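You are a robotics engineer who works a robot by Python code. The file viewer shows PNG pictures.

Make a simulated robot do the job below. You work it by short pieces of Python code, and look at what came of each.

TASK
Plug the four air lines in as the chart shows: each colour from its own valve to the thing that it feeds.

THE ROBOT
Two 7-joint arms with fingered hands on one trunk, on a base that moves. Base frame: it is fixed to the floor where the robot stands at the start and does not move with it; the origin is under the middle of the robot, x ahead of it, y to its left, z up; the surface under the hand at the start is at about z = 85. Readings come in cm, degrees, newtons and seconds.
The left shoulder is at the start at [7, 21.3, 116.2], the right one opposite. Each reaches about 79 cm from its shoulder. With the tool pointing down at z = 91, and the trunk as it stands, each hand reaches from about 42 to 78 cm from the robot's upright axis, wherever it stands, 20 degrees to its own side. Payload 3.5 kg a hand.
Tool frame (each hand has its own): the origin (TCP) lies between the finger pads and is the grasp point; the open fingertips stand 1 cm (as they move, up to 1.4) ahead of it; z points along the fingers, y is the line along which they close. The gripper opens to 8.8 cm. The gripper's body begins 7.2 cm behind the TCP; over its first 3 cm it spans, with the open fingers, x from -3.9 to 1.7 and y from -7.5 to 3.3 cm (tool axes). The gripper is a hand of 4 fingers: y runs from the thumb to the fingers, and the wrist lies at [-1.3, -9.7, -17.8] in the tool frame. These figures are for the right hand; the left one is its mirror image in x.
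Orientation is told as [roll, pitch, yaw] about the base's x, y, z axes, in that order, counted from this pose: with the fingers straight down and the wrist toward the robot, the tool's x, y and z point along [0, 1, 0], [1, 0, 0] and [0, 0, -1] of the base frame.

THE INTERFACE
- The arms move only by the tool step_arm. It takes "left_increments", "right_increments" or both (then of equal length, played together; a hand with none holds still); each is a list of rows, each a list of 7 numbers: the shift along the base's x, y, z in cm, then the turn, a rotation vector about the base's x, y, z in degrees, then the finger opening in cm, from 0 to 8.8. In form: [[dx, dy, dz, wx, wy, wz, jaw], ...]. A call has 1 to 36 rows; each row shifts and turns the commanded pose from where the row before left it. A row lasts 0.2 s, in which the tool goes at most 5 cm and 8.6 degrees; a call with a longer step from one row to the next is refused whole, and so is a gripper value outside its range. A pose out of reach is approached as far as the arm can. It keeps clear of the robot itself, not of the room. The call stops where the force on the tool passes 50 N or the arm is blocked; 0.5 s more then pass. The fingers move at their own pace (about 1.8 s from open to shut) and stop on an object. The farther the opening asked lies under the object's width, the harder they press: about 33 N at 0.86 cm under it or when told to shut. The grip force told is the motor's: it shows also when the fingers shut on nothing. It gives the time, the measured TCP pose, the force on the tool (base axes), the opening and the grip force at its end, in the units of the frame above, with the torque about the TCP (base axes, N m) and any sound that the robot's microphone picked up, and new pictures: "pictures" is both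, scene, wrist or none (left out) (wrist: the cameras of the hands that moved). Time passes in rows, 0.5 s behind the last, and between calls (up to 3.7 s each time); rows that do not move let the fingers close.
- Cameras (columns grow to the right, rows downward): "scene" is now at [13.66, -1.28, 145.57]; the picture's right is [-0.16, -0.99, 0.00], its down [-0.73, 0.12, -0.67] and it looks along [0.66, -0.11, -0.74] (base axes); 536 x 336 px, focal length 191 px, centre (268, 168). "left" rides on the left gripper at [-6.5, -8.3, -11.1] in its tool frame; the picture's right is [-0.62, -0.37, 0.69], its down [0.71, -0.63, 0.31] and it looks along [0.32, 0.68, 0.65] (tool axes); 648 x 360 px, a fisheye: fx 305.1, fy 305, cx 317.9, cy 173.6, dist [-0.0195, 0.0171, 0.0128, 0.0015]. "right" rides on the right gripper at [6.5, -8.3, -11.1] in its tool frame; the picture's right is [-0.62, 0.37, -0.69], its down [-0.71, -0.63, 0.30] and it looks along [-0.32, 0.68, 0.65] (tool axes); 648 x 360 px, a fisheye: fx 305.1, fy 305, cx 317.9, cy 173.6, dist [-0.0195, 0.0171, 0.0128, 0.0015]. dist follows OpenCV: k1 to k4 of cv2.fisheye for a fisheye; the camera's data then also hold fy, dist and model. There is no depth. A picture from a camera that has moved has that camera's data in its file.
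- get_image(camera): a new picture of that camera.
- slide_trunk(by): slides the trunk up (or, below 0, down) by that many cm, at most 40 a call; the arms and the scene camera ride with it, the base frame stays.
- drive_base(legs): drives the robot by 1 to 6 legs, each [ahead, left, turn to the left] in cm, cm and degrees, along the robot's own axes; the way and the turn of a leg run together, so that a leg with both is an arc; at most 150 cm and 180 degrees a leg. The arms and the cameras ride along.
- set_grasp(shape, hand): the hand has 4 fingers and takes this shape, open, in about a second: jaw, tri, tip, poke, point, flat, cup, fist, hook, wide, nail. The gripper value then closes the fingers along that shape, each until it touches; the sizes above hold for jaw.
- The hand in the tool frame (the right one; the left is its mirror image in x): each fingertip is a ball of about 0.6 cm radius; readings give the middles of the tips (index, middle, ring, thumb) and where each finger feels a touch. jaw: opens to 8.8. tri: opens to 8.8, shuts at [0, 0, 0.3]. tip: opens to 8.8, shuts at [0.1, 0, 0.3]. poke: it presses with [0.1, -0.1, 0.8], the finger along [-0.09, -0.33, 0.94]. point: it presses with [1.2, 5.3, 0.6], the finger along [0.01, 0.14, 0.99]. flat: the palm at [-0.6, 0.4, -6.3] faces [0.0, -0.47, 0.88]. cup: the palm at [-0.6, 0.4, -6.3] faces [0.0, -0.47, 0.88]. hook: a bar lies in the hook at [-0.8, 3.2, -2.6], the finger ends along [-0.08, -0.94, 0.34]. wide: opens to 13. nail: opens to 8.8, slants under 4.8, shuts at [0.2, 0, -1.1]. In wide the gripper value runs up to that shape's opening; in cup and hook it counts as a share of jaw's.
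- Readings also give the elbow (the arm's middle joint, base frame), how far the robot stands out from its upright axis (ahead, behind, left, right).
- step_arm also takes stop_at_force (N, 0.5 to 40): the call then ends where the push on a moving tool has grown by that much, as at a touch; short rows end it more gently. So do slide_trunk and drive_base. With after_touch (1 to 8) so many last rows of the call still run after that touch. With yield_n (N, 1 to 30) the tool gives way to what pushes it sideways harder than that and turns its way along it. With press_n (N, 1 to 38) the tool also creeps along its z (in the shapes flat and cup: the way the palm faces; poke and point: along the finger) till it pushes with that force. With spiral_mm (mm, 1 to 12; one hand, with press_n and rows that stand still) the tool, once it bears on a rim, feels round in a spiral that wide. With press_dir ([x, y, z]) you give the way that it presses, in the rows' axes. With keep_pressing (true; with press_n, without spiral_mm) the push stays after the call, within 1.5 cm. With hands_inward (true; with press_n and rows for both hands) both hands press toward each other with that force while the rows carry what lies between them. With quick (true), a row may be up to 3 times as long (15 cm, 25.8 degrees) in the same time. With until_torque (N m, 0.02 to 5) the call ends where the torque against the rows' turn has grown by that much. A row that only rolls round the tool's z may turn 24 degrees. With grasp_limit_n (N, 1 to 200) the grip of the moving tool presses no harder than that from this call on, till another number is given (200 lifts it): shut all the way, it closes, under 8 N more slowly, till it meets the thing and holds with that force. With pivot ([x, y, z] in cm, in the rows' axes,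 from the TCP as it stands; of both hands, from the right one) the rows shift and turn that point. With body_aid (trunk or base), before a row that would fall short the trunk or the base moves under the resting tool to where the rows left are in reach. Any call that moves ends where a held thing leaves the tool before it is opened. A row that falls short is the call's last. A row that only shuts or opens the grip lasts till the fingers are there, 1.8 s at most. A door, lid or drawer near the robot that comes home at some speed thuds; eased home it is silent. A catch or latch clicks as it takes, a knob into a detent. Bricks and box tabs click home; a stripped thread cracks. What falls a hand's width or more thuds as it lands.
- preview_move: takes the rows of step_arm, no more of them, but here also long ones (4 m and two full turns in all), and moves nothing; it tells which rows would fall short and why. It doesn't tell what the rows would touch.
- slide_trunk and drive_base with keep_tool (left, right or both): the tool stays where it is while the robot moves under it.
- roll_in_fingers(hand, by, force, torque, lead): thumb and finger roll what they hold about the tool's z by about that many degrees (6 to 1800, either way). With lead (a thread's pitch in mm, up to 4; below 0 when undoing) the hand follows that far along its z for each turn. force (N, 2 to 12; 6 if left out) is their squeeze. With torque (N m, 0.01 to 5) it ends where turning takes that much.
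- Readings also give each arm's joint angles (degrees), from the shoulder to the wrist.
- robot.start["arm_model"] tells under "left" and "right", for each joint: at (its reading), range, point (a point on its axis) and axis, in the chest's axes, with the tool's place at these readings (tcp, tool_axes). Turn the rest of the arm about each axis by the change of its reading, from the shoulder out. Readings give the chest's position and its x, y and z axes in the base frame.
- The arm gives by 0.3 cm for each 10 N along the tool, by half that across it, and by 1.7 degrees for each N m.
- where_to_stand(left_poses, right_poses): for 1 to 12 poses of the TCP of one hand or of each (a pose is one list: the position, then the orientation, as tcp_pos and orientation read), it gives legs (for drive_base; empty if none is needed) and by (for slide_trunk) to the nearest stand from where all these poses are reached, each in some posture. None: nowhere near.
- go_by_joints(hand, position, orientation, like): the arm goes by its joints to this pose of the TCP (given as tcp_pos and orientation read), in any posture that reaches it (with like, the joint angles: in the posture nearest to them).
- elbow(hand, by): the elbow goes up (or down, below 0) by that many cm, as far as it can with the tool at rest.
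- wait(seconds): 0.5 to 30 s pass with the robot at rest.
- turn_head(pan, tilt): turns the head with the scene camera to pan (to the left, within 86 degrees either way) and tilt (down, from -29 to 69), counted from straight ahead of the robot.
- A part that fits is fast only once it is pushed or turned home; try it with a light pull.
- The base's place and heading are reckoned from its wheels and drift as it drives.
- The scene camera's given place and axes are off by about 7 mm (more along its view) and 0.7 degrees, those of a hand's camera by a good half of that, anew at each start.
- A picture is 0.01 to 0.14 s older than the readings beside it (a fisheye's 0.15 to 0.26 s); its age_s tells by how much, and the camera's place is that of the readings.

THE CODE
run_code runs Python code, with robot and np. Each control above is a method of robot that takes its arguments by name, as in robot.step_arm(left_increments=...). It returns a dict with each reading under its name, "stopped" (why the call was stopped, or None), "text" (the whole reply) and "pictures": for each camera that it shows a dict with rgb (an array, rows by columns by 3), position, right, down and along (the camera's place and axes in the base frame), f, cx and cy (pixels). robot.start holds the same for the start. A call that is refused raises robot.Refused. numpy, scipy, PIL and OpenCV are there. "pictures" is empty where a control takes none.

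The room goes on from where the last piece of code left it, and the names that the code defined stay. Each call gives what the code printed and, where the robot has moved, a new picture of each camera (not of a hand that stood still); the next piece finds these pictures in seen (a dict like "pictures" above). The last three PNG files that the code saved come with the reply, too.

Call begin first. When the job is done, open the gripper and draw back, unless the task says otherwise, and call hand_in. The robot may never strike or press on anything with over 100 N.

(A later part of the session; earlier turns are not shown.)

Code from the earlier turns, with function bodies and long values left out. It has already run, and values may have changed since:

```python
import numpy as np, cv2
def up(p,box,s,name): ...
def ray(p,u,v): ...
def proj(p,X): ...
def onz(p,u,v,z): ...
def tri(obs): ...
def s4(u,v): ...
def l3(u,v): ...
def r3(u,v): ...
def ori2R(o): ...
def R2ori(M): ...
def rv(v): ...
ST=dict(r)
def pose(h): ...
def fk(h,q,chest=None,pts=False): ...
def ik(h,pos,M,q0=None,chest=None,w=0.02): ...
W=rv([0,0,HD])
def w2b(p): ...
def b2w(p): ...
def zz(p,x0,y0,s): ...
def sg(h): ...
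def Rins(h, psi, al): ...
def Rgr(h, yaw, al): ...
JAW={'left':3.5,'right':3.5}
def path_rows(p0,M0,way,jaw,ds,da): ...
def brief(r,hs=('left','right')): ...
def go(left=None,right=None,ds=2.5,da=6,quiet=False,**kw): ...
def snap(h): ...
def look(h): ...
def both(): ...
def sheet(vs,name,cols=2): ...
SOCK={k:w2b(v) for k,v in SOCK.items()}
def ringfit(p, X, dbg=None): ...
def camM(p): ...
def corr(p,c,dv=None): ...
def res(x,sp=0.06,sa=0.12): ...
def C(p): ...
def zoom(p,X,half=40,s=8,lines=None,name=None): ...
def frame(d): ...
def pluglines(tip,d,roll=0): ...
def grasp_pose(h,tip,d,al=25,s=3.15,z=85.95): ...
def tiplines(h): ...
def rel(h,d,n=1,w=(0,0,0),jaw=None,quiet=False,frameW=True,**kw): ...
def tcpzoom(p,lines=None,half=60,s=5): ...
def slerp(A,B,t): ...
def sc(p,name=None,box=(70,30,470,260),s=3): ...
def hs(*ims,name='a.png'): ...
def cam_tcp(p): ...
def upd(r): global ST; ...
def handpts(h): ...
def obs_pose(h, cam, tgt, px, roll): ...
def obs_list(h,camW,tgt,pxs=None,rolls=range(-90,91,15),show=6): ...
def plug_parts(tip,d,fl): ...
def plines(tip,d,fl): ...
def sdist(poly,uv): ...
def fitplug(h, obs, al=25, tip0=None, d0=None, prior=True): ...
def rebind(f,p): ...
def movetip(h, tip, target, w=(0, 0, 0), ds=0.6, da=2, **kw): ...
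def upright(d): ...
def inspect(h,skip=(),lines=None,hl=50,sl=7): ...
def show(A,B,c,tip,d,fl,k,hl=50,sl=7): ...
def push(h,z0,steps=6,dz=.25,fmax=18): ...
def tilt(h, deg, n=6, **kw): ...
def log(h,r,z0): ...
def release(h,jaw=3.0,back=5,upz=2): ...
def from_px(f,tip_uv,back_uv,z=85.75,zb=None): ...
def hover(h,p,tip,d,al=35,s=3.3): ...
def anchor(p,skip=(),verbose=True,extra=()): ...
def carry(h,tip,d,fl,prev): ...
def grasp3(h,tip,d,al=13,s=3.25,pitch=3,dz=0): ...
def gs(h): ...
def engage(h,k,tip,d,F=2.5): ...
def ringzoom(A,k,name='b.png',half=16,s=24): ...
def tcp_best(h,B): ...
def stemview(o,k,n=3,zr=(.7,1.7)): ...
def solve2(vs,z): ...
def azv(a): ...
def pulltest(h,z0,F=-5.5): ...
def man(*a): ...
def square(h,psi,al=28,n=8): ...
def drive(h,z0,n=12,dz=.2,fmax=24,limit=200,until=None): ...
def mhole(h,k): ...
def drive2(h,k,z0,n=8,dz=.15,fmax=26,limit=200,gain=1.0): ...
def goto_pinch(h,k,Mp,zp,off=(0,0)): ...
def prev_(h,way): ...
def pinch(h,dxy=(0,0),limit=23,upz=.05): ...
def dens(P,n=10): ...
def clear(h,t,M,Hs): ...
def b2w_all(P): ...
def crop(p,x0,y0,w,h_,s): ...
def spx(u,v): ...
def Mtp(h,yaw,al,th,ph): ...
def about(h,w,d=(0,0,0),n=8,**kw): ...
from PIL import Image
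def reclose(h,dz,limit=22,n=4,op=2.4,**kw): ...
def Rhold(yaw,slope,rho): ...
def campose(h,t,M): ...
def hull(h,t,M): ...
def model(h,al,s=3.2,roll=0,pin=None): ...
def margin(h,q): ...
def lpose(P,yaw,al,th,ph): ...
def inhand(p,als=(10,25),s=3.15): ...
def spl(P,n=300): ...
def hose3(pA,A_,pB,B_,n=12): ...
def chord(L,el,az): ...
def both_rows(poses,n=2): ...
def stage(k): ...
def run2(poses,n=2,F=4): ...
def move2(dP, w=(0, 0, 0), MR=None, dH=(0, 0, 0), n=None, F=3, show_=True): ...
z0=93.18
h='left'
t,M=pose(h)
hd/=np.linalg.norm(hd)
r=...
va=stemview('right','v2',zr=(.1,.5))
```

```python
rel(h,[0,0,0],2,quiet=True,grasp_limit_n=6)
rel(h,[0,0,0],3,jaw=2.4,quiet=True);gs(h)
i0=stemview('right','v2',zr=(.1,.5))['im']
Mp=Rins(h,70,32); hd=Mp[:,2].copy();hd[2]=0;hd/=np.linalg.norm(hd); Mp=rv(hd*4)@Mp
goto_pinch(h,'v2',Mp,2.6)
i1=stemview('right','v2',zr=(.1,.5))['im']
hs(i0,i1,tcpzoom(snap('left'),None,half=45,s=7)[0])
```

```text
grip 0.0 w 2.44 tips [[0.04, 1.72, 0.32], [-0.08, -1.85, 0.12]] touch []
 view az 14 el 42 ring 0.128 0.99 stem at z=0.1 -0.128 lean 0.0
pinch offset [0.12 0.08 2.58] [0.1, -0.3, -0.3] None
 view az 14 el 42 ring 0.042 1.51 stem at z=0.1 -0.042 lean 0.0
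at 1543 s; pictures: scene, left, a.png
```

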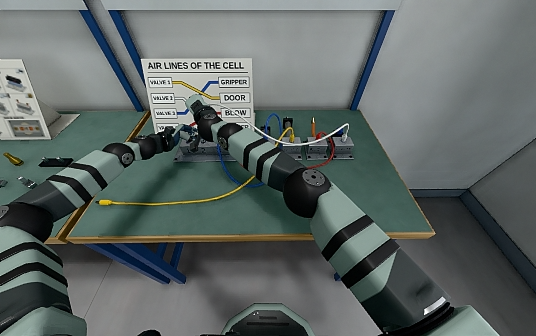

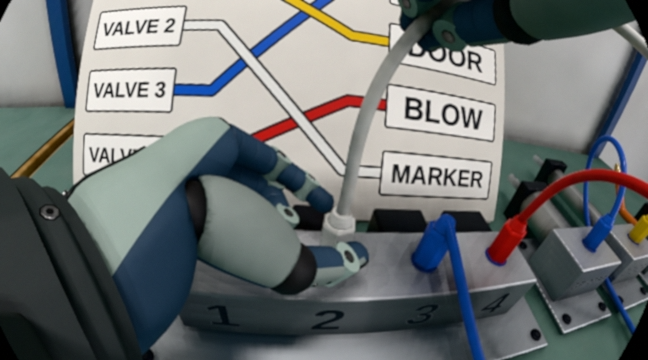

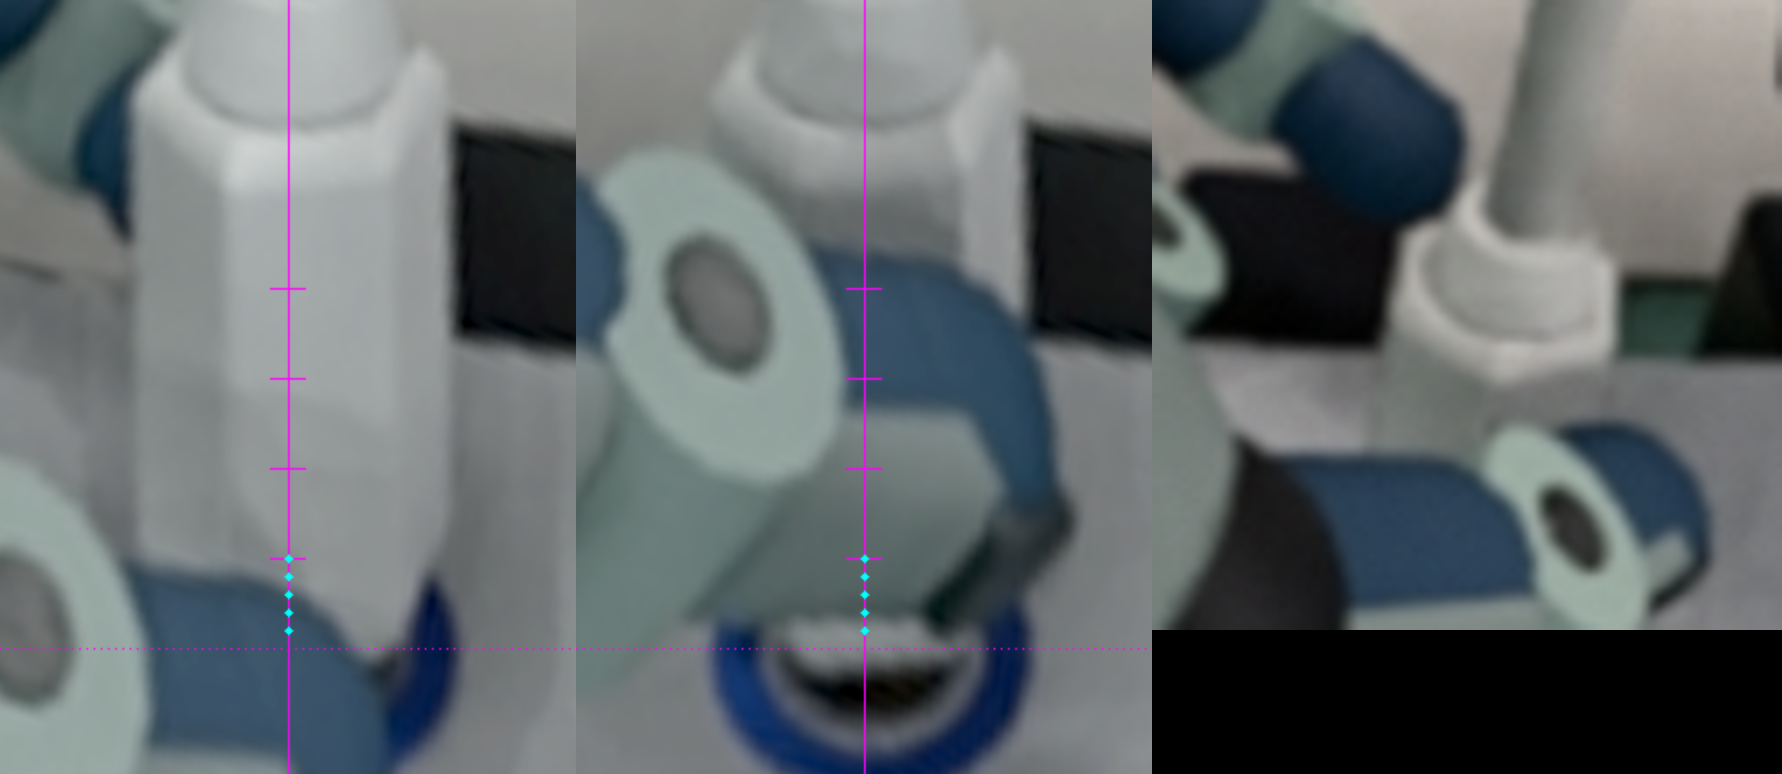

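```python
for lim in (8,16):
    r=rel(h,[0,0,0],3,jaw=0.0,quiet=True,grasp_limit_n=lim);gs(h);log(h,r,z0)
upd(robot.wait(seconds=1));print(ST[h+'_mean force'])
t,M=pose(h)
for c_ in ST[h+'_touch']:
    if c_: print(((t+M@np.array(c_)-SOCK['v2'])@W).round(2))
i1=stemview('right','v2',zr=(.1,.5))['im']
hs(i1,tcpzoom(snap('left'),None,half=45,s=7)[0])
```

```text
grip 8.0 w 0.91 tips [[-0.06, 0.75, 0.37], [0.09, -1.57, 0.21]] touch [[-0.07, 0.38, 0.24], [0.04, -1.12, 0.35]]
W [69.06 25.84 92.65] depth 0.53 F [-0.9 -0.3  0. ] M [ 0.01  0.01 -0.02] g 8.0  [-0.06, 0.75, 0.37] [0.09, -1.57, 0.21] [] 
   grip 15.8 w 0.83 tips [[-0.11, 0.69, 0.29], [-0.03, -1.47, 0.17]] touch [[-0.12, 0.42, 0.25], [-0.02, -1.12, 0.16]]
W [69.07 25.84 92.65] depth 0.53 F [-0.5 -0.4 -0.5] M [ 0.02 -0.01 -0.05] g 15.8  [-0.11, 0.69, 0.29] [-0.03, -1.47, 0.17] [] 
[-0.66, -0.2, -0.22]
[0.59 0.07 2.59]
[-0.87 -0.16  2.55]
 view az 14 el 42 ring 0.059 1.5 stem at z=0.1 -0.059 lean 0.0
at 1547 s; pictures: scene, left, a.png
```

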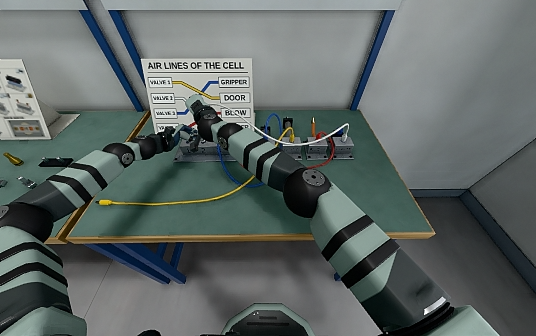

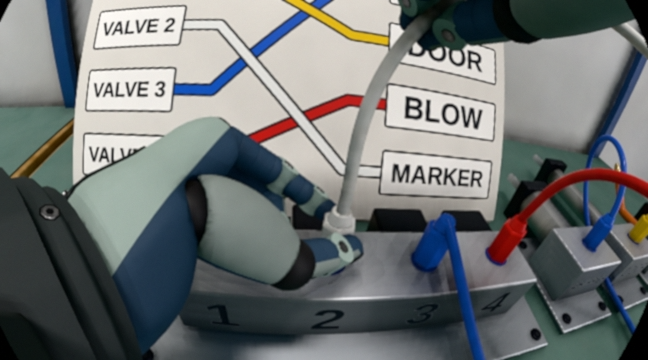

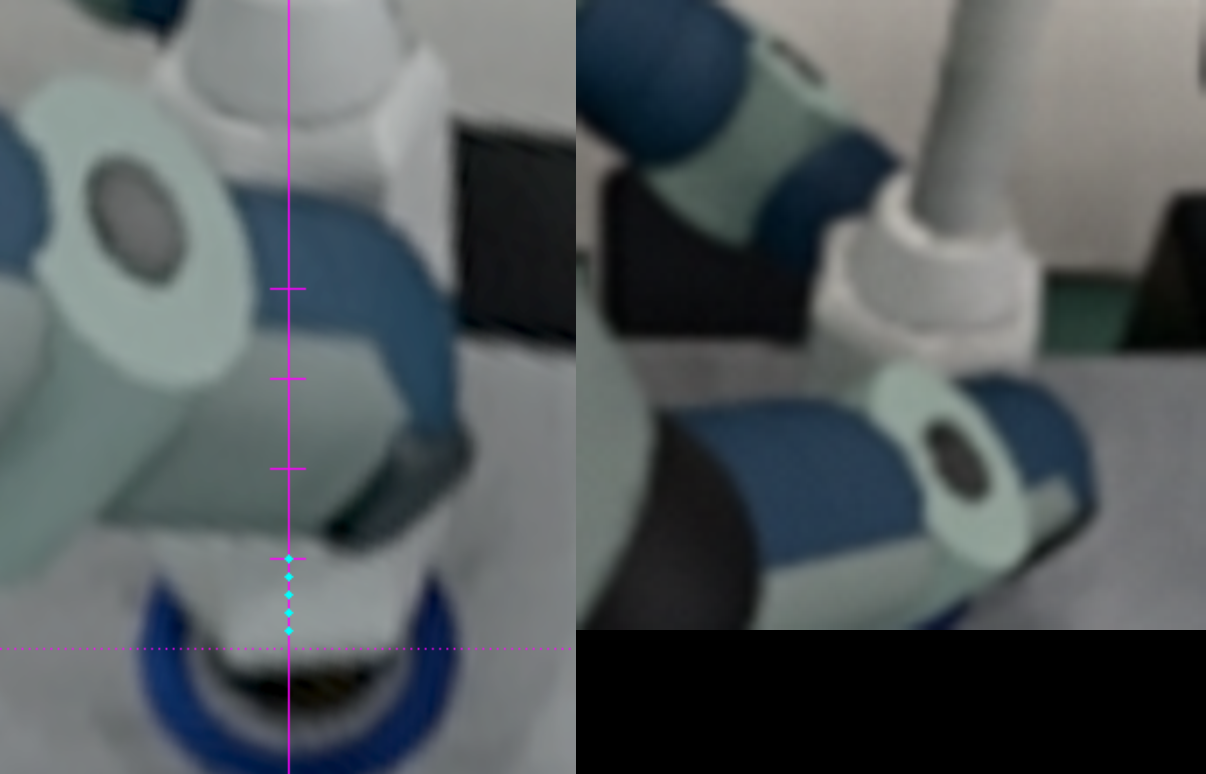

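```python
def drive3(h,k,z0,n=14,dz=.2,fmax=27,limit=200,roll=.6):
    t,M=pose(h);hd=M[:,2].copy();hd[2]=0;hd/=np.linalg.norm(hd); hd=hd@W
    F=np.array(ST[h+'_force'])@W; m=np.zeros(3)
    for i in range(n):
        c_=np.clip(np.where(np.abs(F[:2])>.8,F[:2],0)*.03,-.08,.08)
        a_=float(np.clip((m@hd)*-sg(h)/.06,-1,1.5)+(roll if F[2]>3 else 0))*-sg(h)
        r=about(h,hd*a_,[c_[0],c_[1],-dz],n=1,quiet=True,grasp_limit_n=limit);log(h,r,z0)
        F=np.array(r[h+'_force'])@W; f=r[h+'_fingertips']; m=mhole(h,k); print('      roll',round(a_,1),'Mhole',m[:2].round(2))
        if r.get('heard') or F[2]>fmax or r['stopped']: break
        if abs(f[0][0]-f[3][0])>.8: print('sheared');break
    return r
z0=93.7
r=rel(h,[-.14,-.05,0],1,quiet=True,grasp_limit_n=24);log(h,r,z0)
r=drive3(h,'v2',z0,n=16)
i1=stemview('right','v2',zr=(.1,.5))['im']
hs(i1,tcpzoom(snap('left'),None,half=45,s=7)[0])
```

```text
W [69.04 25.75 92.76] depth 0.94 F [ 1.2  0.6 -0.2] M [-0.03 -0.01  0.  ] g 24.3  [-0.11, 0.69, 0.29] [-0.03, -1.47, 0.17] [] 
W [69.05 25.85 92.59] depth 1.11 F [-0.7 -0.4  2.5] M [-0.04  0.05  0.01] g 32.9  [-0.1, 0.81, 0.31] [0.07, -1.33, 0.18] [] 
      roll 0.0 Mhole [-0.02  0.03]
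W [69.06 25.86 92.56] depth 1.14 F [-0.6  0.5  5.4] M [-0.03  0.02 -0.02] g 33.0  [-0.1, 0.81, 0.31] [-0.04, -1.26, 0.2] [] 
      roll -0.6 Mhole [-0.03  0.  ]
W [69.07 25.66 92.54] depth 1.16 F [-0.7 -0.1  7.2] M [-0.04 -0.02 -0.03] g 32.9  [-0.1, 0.81, 0.31] [-0.04, -1.26, 0.2] [] 
      roll 0.4 Mhole [-0.03 -0.05]
W [69.07 25.77 92.54] depth 1.16 F [-1.6 -0.1  9.4] M [-0.07  0.03 -0.04] g 32.8  [-0.1, 0.81, 0.31] [-0.15, -1.19, 0.21] [] 
      roll 1.1 Mhole [-0.04 -0.03]
W [69.08 25.76 92.42] depth 1.28 F [ 0.3 -0.7 11.5] M [-0.03 -0.   -0.02] g 33.1  [-0.02, 0.73, 0.41] [-0.15, -1.19, 0.21] [] 
      roll 0.8 Mhole [ 0.02 -0.01]
W [69.08 25.76 92.39] depth 1.31 F [-0.5 -0.7 12.7] M [0.01 0.04 0.01] g 32.8  [-0.02, 0.73, 0.41] [-0.15, -1.19, 0.21] [] 
      roll 0.8 Mhole [0.06 0.01]
W [69.11 25.78 91.98] depth 1.72 F [-1.1 -1.2 11.7] M [-0.   -0.03  0.01] g 32.8 snap [-0.14, 0.83, 0.32] [-0.32, -1.15, 0.21] [] 
      roll 0.8 Mhole [ 0.05 -0.08]
 view az 14 el 41 ring 0.129 1.52 stem at z=0.1 -0.129 lean 0.0
at 1552 s; pictures: scene, left, a.png
```

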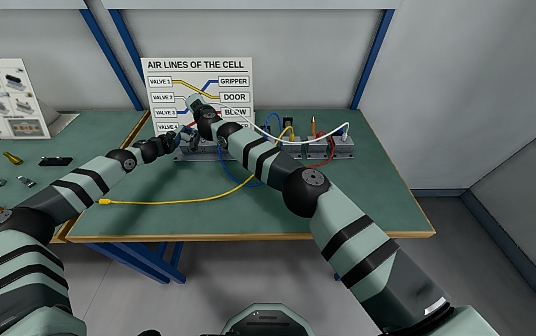

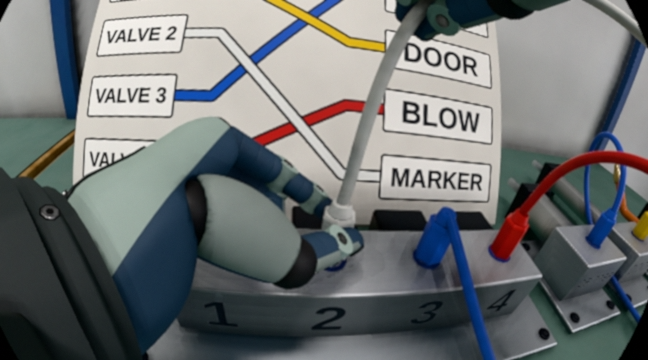

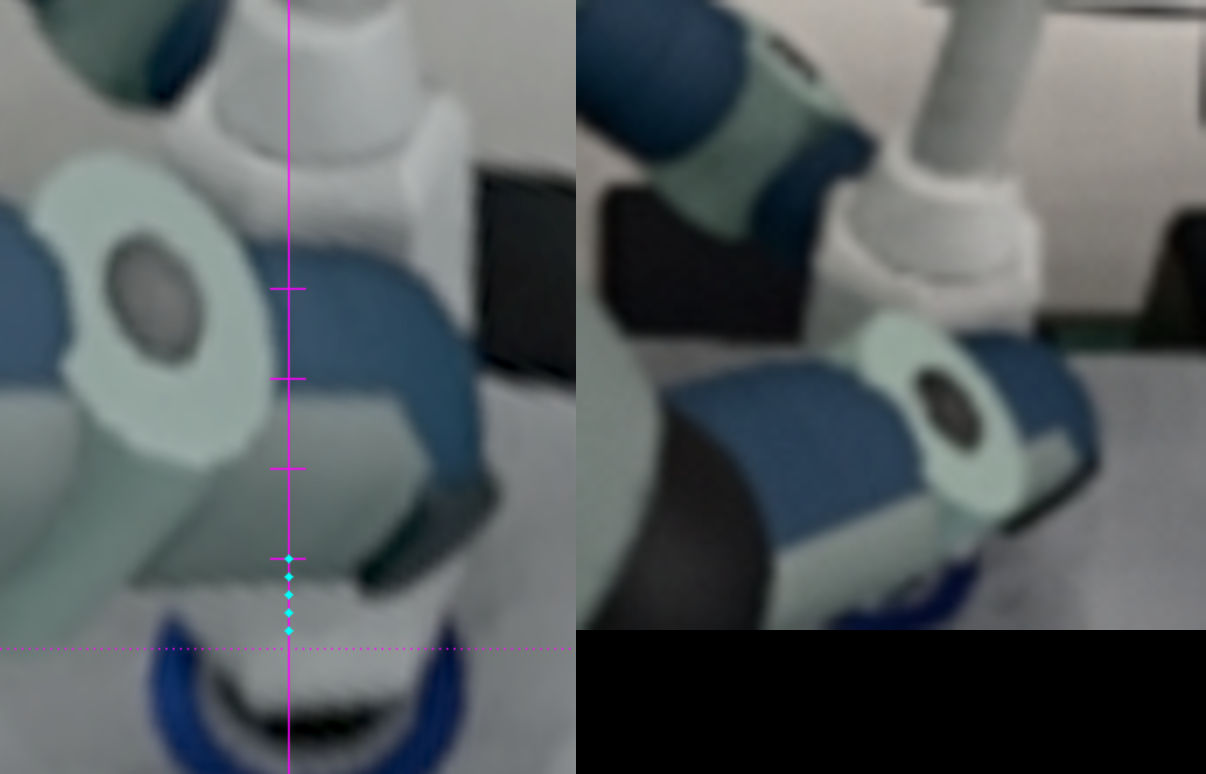

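```python
r=drive3(h,'v2',z0,n=4,fmax=17)
i0=stemview('right','v2',zr=(.1,.5))['im']
r=pulltest(h,z0,F=-6)
i1=stemview('right','v2',zr=(.1,.5))['im']
hs(i0,i1)
```

```text
W [68.94 25.67 92.04] depth 1.66 F [-0.5 -1.  13.8] M [-0.02  0.02 -0.03] g 33.0  [-0.12, 0.85, 0.38] [-0.16, -1.18, 0.22] [] 
      roll 0.6 Mhole [0.02 0.01]
W [68.97 25.57 91.89] depth 1.81 F [-1.3 -0.4 14.4] M [-0.06  0.04  0.  ] g 32.8  [-0.12, 0.85, 0.38] [-0.16, -1.18, 0.22] [] 
      roll 0.7 Mhole [-0.04  0.01]
W [68.94 25.58 91.85] depth 1.85 F [-2.4 -1.  15.4] M [-0.05  0.   -0.01] g 33.0  [-0.12, 0.85, 0.38] [-0.13, -1.15, 0.07] [] 
      roll 0.2 Mhole [-0.02 -0.05]
W [68.95 25.65 91.69] depth 2.01 F [-3.5  0.  16.6] M [-0.02 -0.02 -0.04] g 32.9  [-0.04, 1.0, 0.43] [-0.35, -0.97, 0.1] [] 
      roll 1.2 Mhole [ 0.  -0.1]
 view az 14 el 42 ring 0.046 1.52 stem at z=0.1 -0.046 lean 0.0
W [68.94 25.58 91.7 ] depth 2.0 F [-0.7 -0.2  7.2] M [ 0.   -0.02  0.  ] g 33.2  [-0.04, 1.0, 0.43] [-0.35, -0.97, 0.1] [] 
W [68.96 25.57 91.73] depth 1.97 F [-1.1 -0.7  4.7] M [-0.01 -0.01  0.01] g 33.0  [-0.04, 1.0, 0.43] [-0.35, -0.97, 0.1] [] 
W [68.9  25.57 91.93] depth 1.77 F [-1.6 -0.7  2.5] M [-0.01  0.01 -0.01] g 33.0  [-0.04, 1.0, 0.43] [-0.3, -1.02, 0.09] [] 
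W [68.91 25.57 91.94] depth 1.76 F [-1.2 -1.   1. ] M [ 0.01  0.01 -0.03] g 33.5  [-0.04, 1.0, 0.43] [-0.3, -1.02, 0.09] [] 
W [68.78 25.61 91.98] depth 1.72 F [-1.2 -1.  -0.8] M [-0.    0.01  0.02] g 32.6  [-0.04, 1.0, 0.43] [-0.3, -1.02, 0.09] [] 
W [68.82 25.75 92.1 ] depth 1.6 F [-1.7 -1.3  0.3] M [-0.03  0.06  0.03] g 33.4  [-0.04, 1.0, 0.41] [-0.2, -1.01, 0.09] [] 
W [68.72 25.61 92.18] depth 1.52 F [-2.3 -0.2 -2.3] M [-0.02  0.12  0.01] g 32.8  [-0.04, 1.0, 0.41] [-0.12, -1.01, 0.08] [] 
W [68.78 25.53 92.38] depth 1.32 F [-4.1  0.1 -3.5] M [-0.02  0.12  0.  ] g 33.3  [-0.04, 1.0, 0.41] [0.04, -0.95, 0.16] [] 
W [68.72 25.69 92.39] depth 1.31 F [-2.4 -1.1 -4. ] M [-0.01  0.13  0.01] g 33.2  [-0.04, 1.0, 0.41] [0.04, -0.95, 0.16] [] 
 view az 14 el 42 ring 0.136 1.57 stem at z=0.1 -0.136 lean 0.0
at 1560 s; pictures: scene, left, a.png
```

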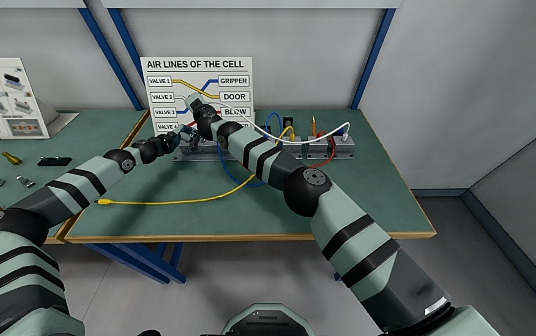

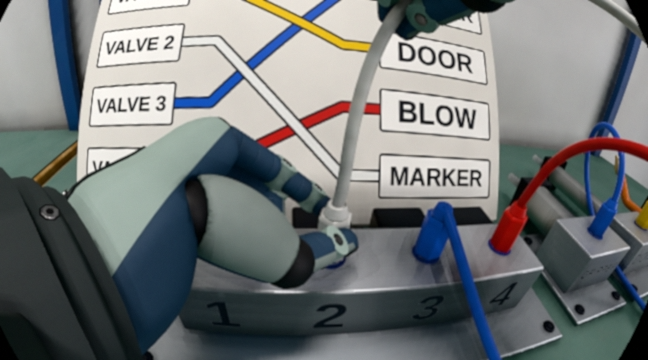

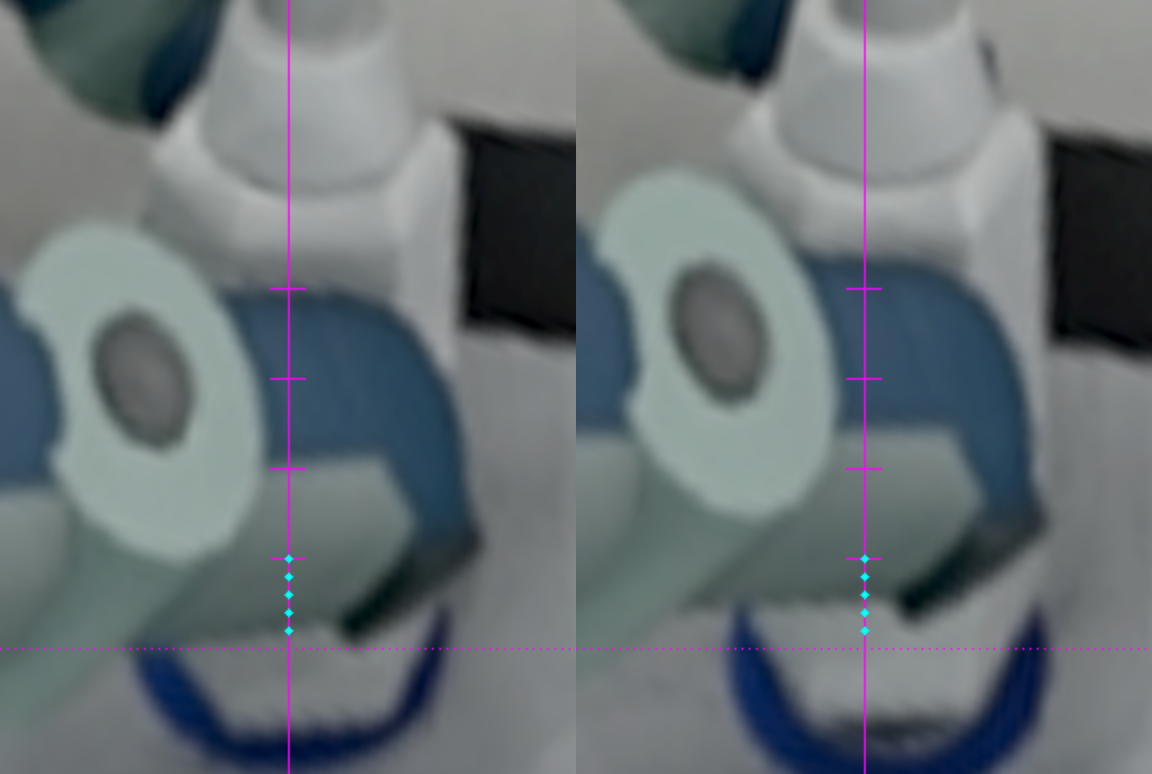

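```python
ims=[]
for j in range(2):
    for i in range(3):
        F=np.array(ST[h+'_force'])@W;c_=np.clip(F[:2]*.03,-.08,.08)
        r=rel(h,[c_[0],c_[1],.2],1,quiet=True);log(h,r,z0)
        if r[h+'_force'][2]<-7 or r.get('heard'): break
    upd(robot.wait(seconds=1));print(ST[h+'_mean force'])
    ims.append(stemview('right','v2',zr=(.1,.5))['im'])
    if ST[h+'_mean force'][2]<-6: break
hs(*ims)
```

```text
W [68.7  25.59 92.83] depth 0.87 F [-3.3 -0.1 -5.3] M [-0.06  0.13  0.03] g 32.4  [-0.04, 1.0, 0.41] [0.04, -0.95, 0.16] [] 
W [68.7  25.8  93.57] depth 0.13 F [-0.4  1.2 -1.8] M [-0.02  0.01  0.01] g 33.4 pop [-0.04, 1.0, 0.41] [-0.16, -0.96, 0.11] [] 
[-0.47, 0.67, -1.82]
 view az 14 el 42 ring 0.008 1.45 stem at z=0.1 0.073 lean 2.3
W [68.71 25.71 93.38] depth 0.32 F [-0.8  0.1 -2.8] M [0.01 0.03 0.  ] g 33.1  [-0.04, 1.0, 0.41] [-0.16, -0.96, 0.11] [] 
W [68.72 25.68 93.66] depth 0.04 F [ 0.2  0.7 -1.3] M [-0.06  0.03 -0.02] g 32.5  [-0.06, 0.98, 0.4] [-0.16, -0.96, 0.11] [] 
W [68.66 25.51 93.85] depth -0.15 F [-0.5  0.  -2.3] M [-0.06 -0.01  0.  ] g 33.1  [-0.06, 0.98, 0.4] [-0.16, -0.96, 0.11] [] 
[-0.04, 0.26, -1.92]
 view az 14 el 42 ring 0.024 1.49 stem at z=0.1 -0.316 lean 55.5
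at 1565 s; pictures: scene, left, a.png
```

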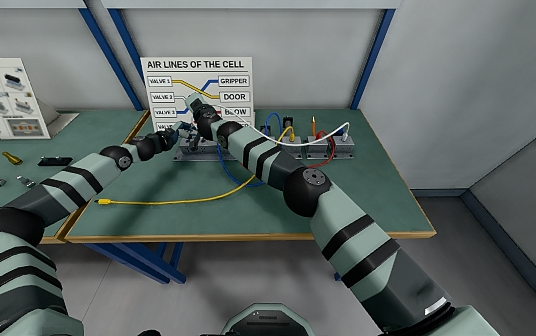

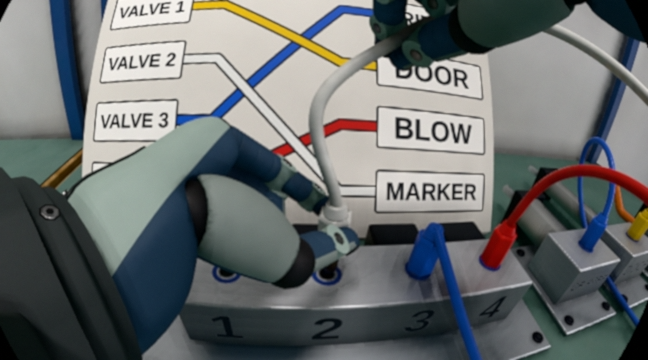

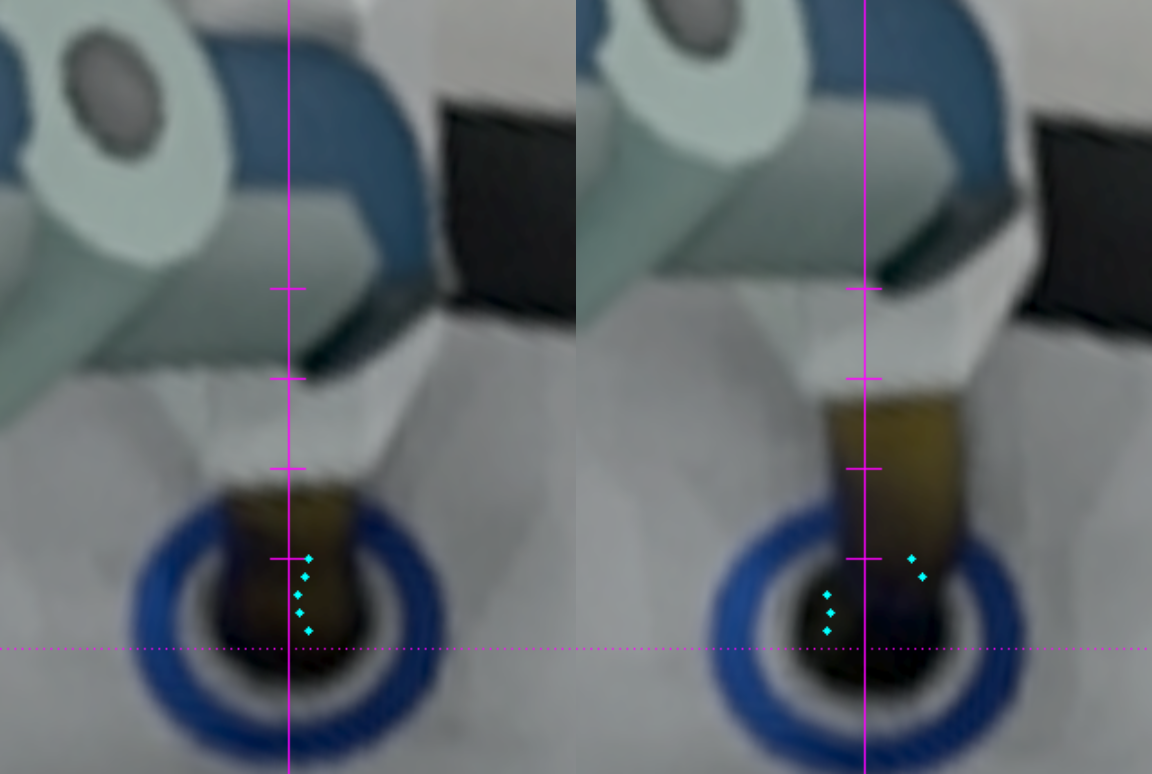

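```python
r=upd(robot.step_arm(left_increments=[[0,0,.1,0,0,0,0.0]]*2,right_increments=[[0,0,.35,0,0,0,JAW['right']]]*2))
r=rel('left',[0,0,0],1,quiet=True,grasp_limit_n=24);gs('left')
r=rel('right',[0,0,1.2],4,grasp_limit_n=4);gs('left')
A,B,f1,f2,c=inspect('left',hl=48,sl=8)
```

```text
grip 0.0 w 0.33 tips [[-0.39, -0.82, -0.22], [0.46, 0.23, -0.13]] touch []
  right W [ 70.46  23.3  104.36] ori [-36.5, -37.8, 45.8] F [0.0, 1.3, -0.1] M [0.05, -0.04, 0.0] w 0.0 g 3.8
  STOPPED stopped in row 4 (left hand): the held thing left the tool; the commanded pose is now the measured one
   grip 23.9 w 0.01 tips [[-0.39, -1.55, -0.51], [0.31, 0.76, -0.31]] touch []
anchor right [('v1', [0.0, -0.1], 0.54), ('v2', [1.3, -0.9], 0.54)] corr [-0.08 -0.06  0.01  0.08  0.03 -0.07]
anchor left [('v1', [0.2, -1.5], 0.53)] corr [-0.07  0.02 -0.05 -0.01  0.01  0.02]
at 1573 s; pictures: scene, right, left, a.png
```

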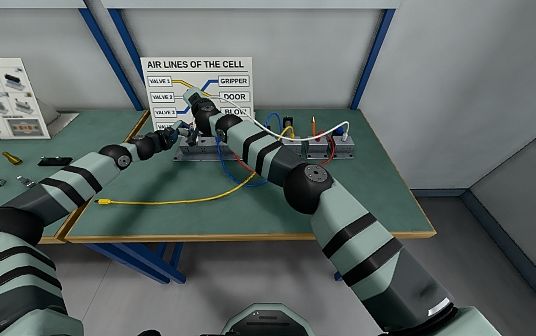

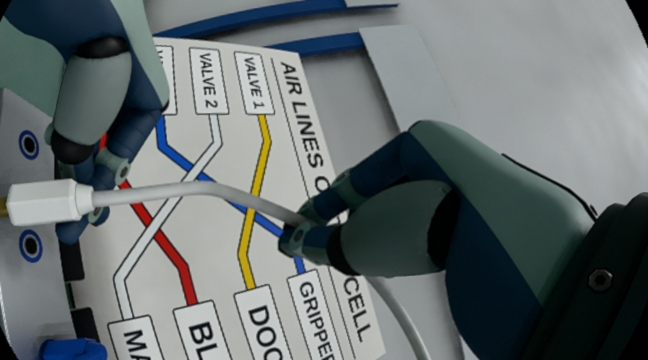

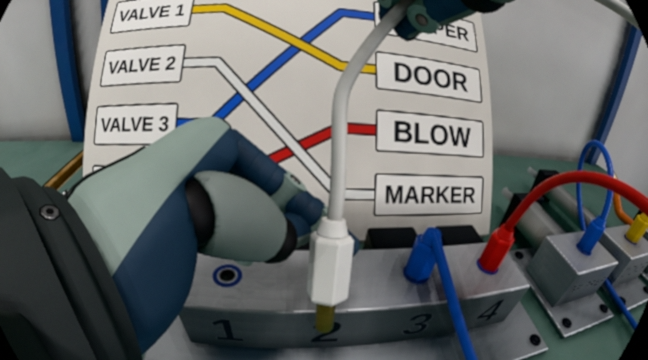

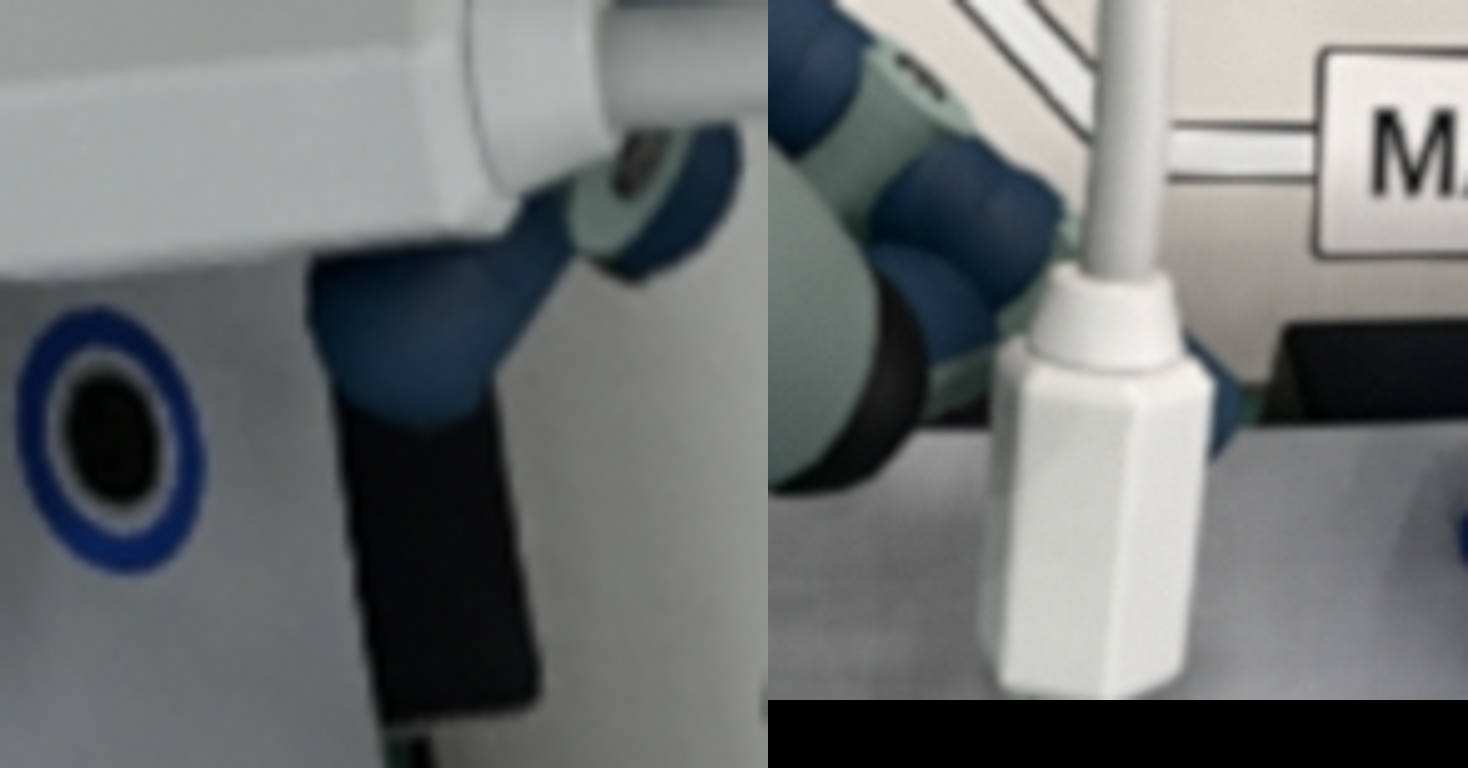

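```python
h='left'
r=rel(h,[0,0,0],2,quiet=True,grasp_limit_n=3);gs(h)
t,M=pose(h);hd=M[:,2].copy();hd[2]=0;hd/=np.linalg.norm(hd)
r=rel(h,-(hd@W)*5+[0.5,0,1.2],10,stop_at_force=3)
r=rel(h,[0,0,0],4,jaw=3.0,quiet=True,grasp_limit_n=9);gs(h);gs('right')
upd(robot.wait(seconds=2))
pl=anchor(snap('left'));pr=anchor(snap('right'))
Image.fromarray(crop(pl,300,0,324,360,3)).save('a.png')
Image.fromarray(crop(pr,0,100,360,220,4)).save('b.png')
```

```text
grip 15.8 w 0.01 tips [[-0.49, -1.74, -0.53], [0.35, 1.09, -0.52]] touch []
  left W [67.18 30.33 95.62] ori [-57.5, -10.2, 10.3] F [0.3, -0.7, 0.2] M [0.0, -0.03, 0.03] w 0.01 g 3.1
   grip 0.0 w 2.97 tips [[0.02, 2.09, 0.3], [0.04, -2.21, 0.17]] touch []
   grip 4.1 w 0.0 tips [[0.19, 0.33, 0.27], [-0.04, -0.38, 0.31]] touch []
anchor left [] corr [0. 0. 0. 0. 0. 0.]
anchor right [('v2', [1.6, -1.0], 0.59)] corr [-0.06 -0.03 -0.06 -0.03  0.04  0.01]
at 1580 s; pictures: scene, left, a.png, b.png
```

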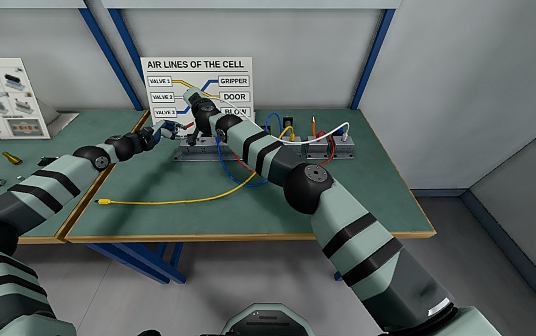

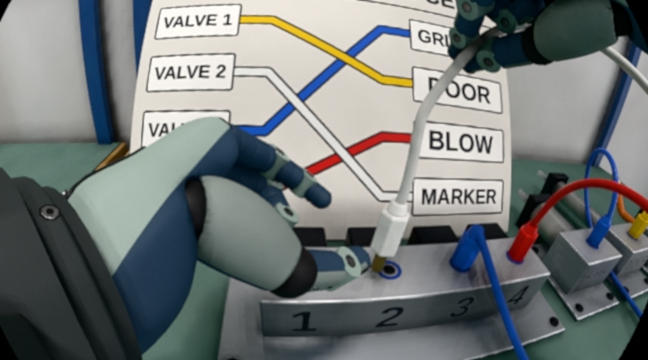

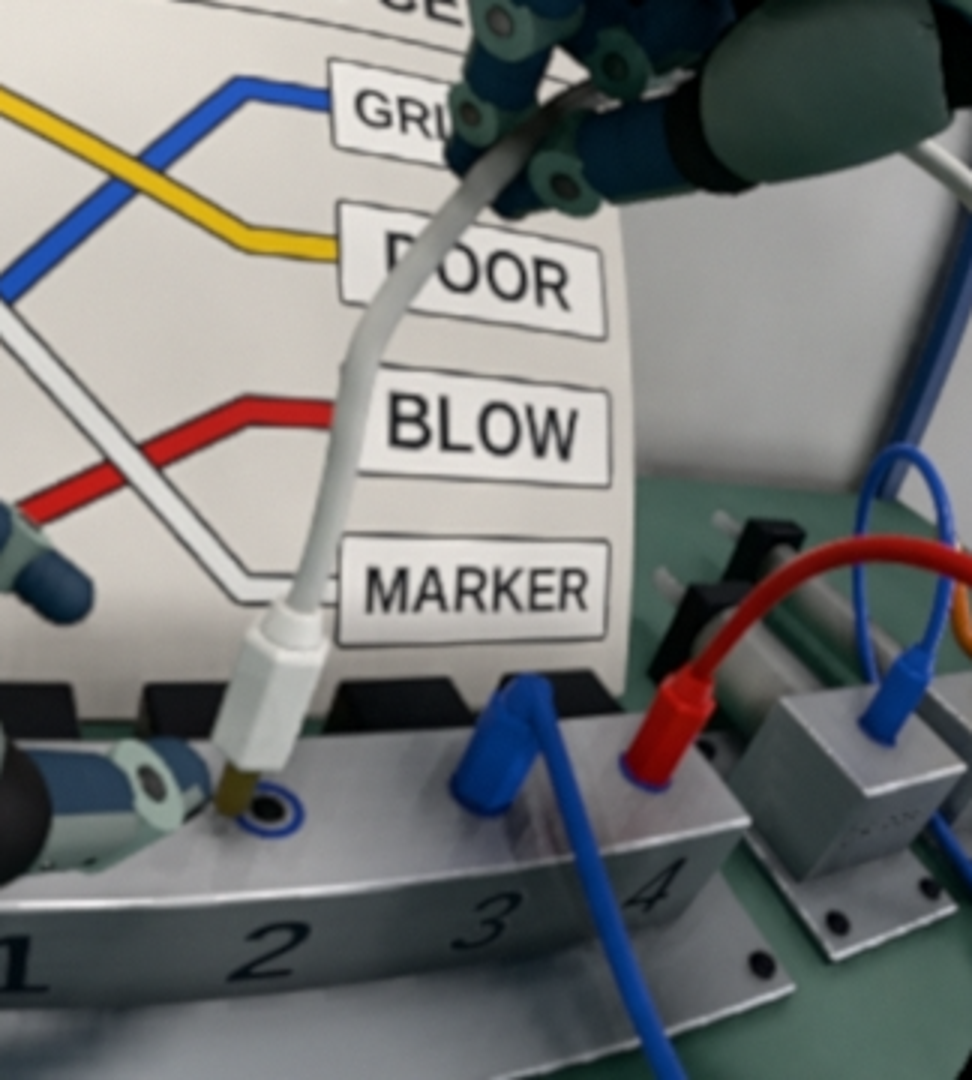

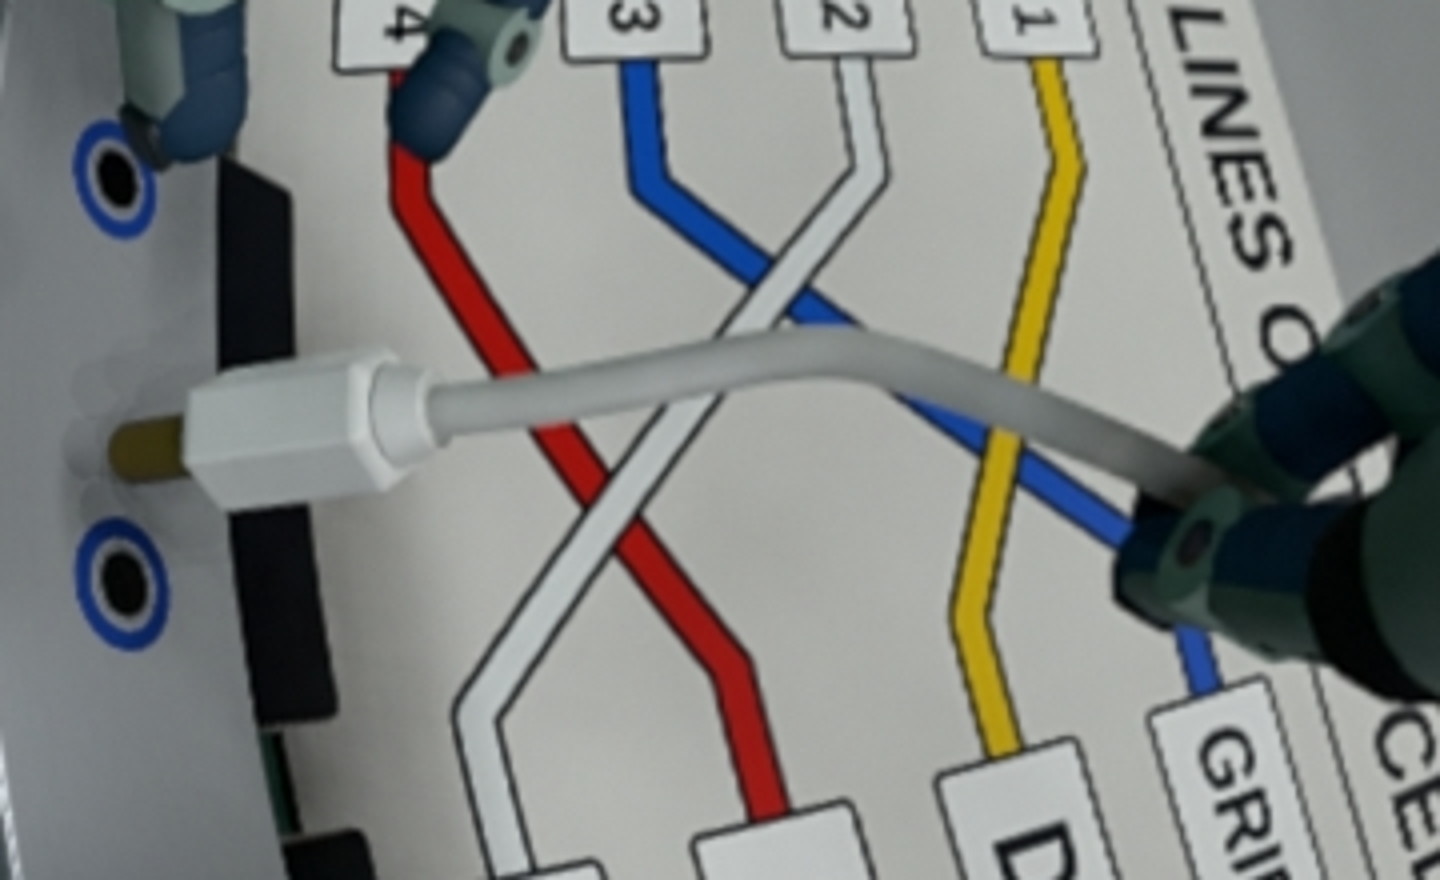

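```python
def tri2(pa,uva,pb,uvb):
    oa,da=ray(pa,*uva);ob,db=ray(pb,*uvb); s=np.linalg.lstsq(np.stack([da,-db],1),ob-oa,rcond=None)[0]
    a_=oa+da*s[0];b_=ob+db*s[1]; return (a_+b_)/2,np.linalg.norm(a_-b_)
cl=lambda u,v:(300+(u+.5)/3-.5,(v+.5)/3-.5); cr=lambda u,v:((u+.5)/4-.5,100+(v+.5)/4-.5)
T,e1=tri2(pl,cl(234,803),pr,cr(125,452));K,e2=tri2(pl,cl(297,612),pr,cr(432,410));S,e3=tri2(pl,cl(269,809),pr,cr(122,584))
print((T-S)@W,(K-S)@W,(S-SOCK['v2'])@W,e1,e2,e3,np.linalg.norm(K-T),(T-K)@W/np.linalg.norm(K-T))
```

```text
[-1.05  1.35  1.35] [-0.54  0.99  5.99] [ 0.03  0.01 -0.03] 0.08653287540273608 0.0461037751955286 0.03201131417318601 4.6806874597774275 [-0.11  0.08 -0.99]
at 1580 s; pictures: none, as the robot has not moved
```

```python
rel('left',[0,3,-.5],6,quiet=True,stop_at_force=3)
d_=(T-K)/np.linalg.norm(K-T); w=upright(d_)*.8
tr,Mr=pose('right'); tgt=SOCK['v2']+[0,0,1.0]; t1=tgt+rv(w)@(tr-(T-S+SOCK['v2'])); M1=rv(w)@Mr
print(b2w(t1),proj(campose('right',t1,M1),SOCK['v2']),ik('right',t1,M1))
s_=prev_('right',[(t1,M1)]);print(s_)
if s_.startswith('every'):
    go(right=(t1,M1),ds=.25,da=.8,stop_at_force=3)
    upd(robot.wait(seconds=2))
    va=stemview('right','v2',zr=(1.1,1.6));vb=stemview('left','v2',zr=(1.1,1.6));hs(va['im'],vb['im'])
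```

```text
[ 70.36  22.78 104.38] [ 36.66 214.41] (array([  95.02,  -21.12,   82.38,   35.33,    9.91,   28.54, -108.99]), np.float64(0.0070186445795968125))
every row is in reach
  right W [ 70.34  22.79 104.39] ori [-44.2, -37.7, 50.2] F [0.3, -0.4, -1.2] M [0.04, -0.03, 0.02] w 0.0 g 3.8
 view az 16 el 43 ring nan nan stem at z=1.1 nan lean 52.9
 view az -36 el 41 ring 0.002 1.53 stem at z=1.1 0.442 lean -50.2
at 1586 s; pictures: scene, right, left, a.png
```

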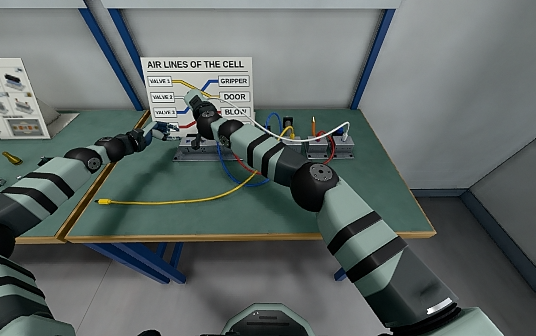

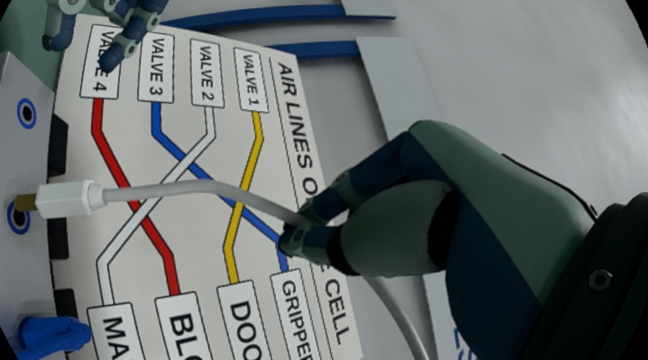

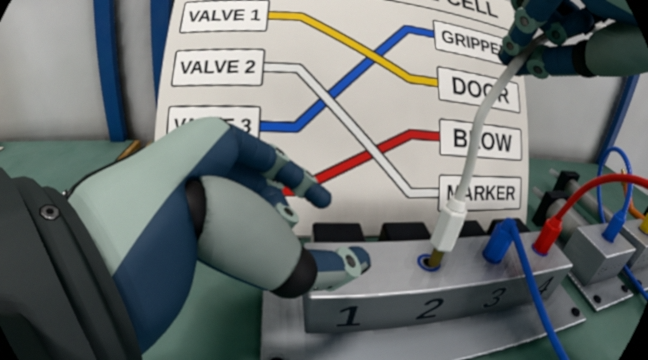

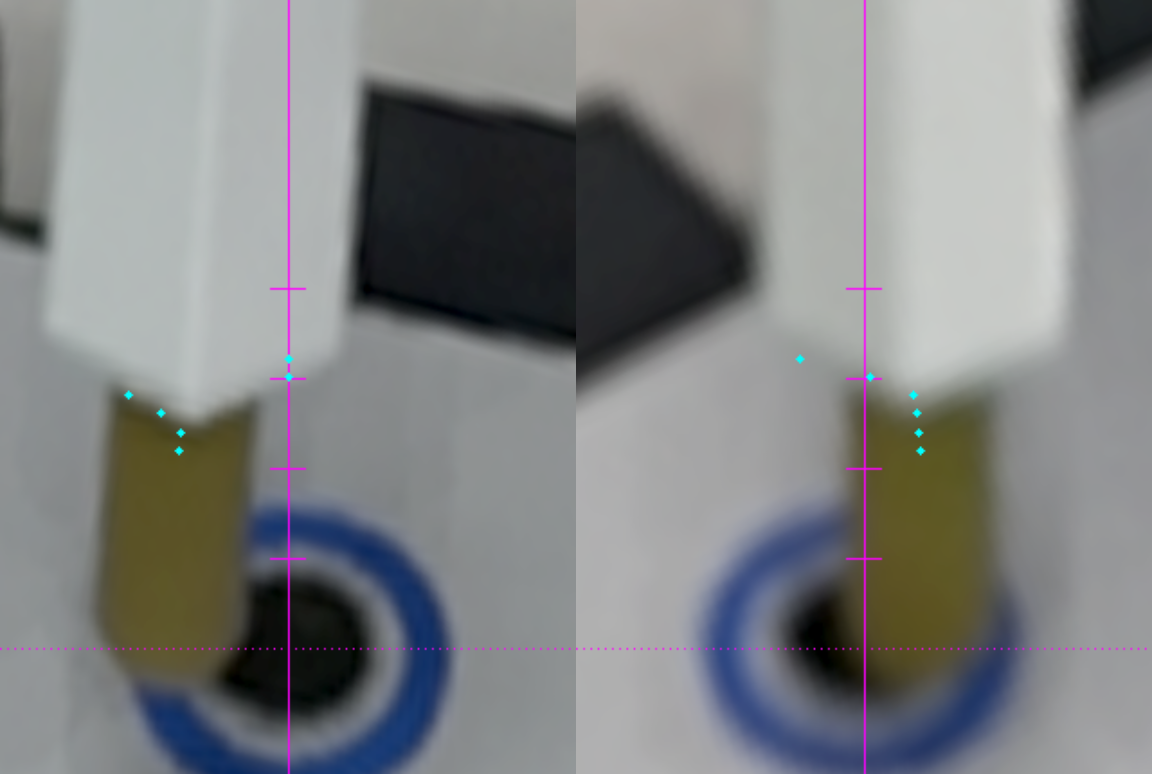

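```python
e=man((va,292,170),(vb,862,916))
r=rel('right',[-e[0],-e[1],-.15],8,stop_at_force=3)
upd(robot.wait(seconds=2))
va=stemview('right','v2',zr=(.9,1.4));vb=stemview('left','v2',zr=(.9,1.4));hs(va['im'],vb['im'])
```

```text
offset W [-1.06  0.39]
  right W [ 71.45  22.41 104.12] ori [-43.9, -37.6, 50.2] F [-0.6, 0.9, 0.0] M [0.0, -0.05, -0.02] w 0.0 g 4.2
 view az 20 el 44 ring -0.004 1.51 stem at z=0.9 0.142 lean 4.1
 view az -36 el 41 ring -0.02 1.48 stem at z=0.9 0.097 lean -2.9
at 1590 s; pictures: scene, right, a.png
```

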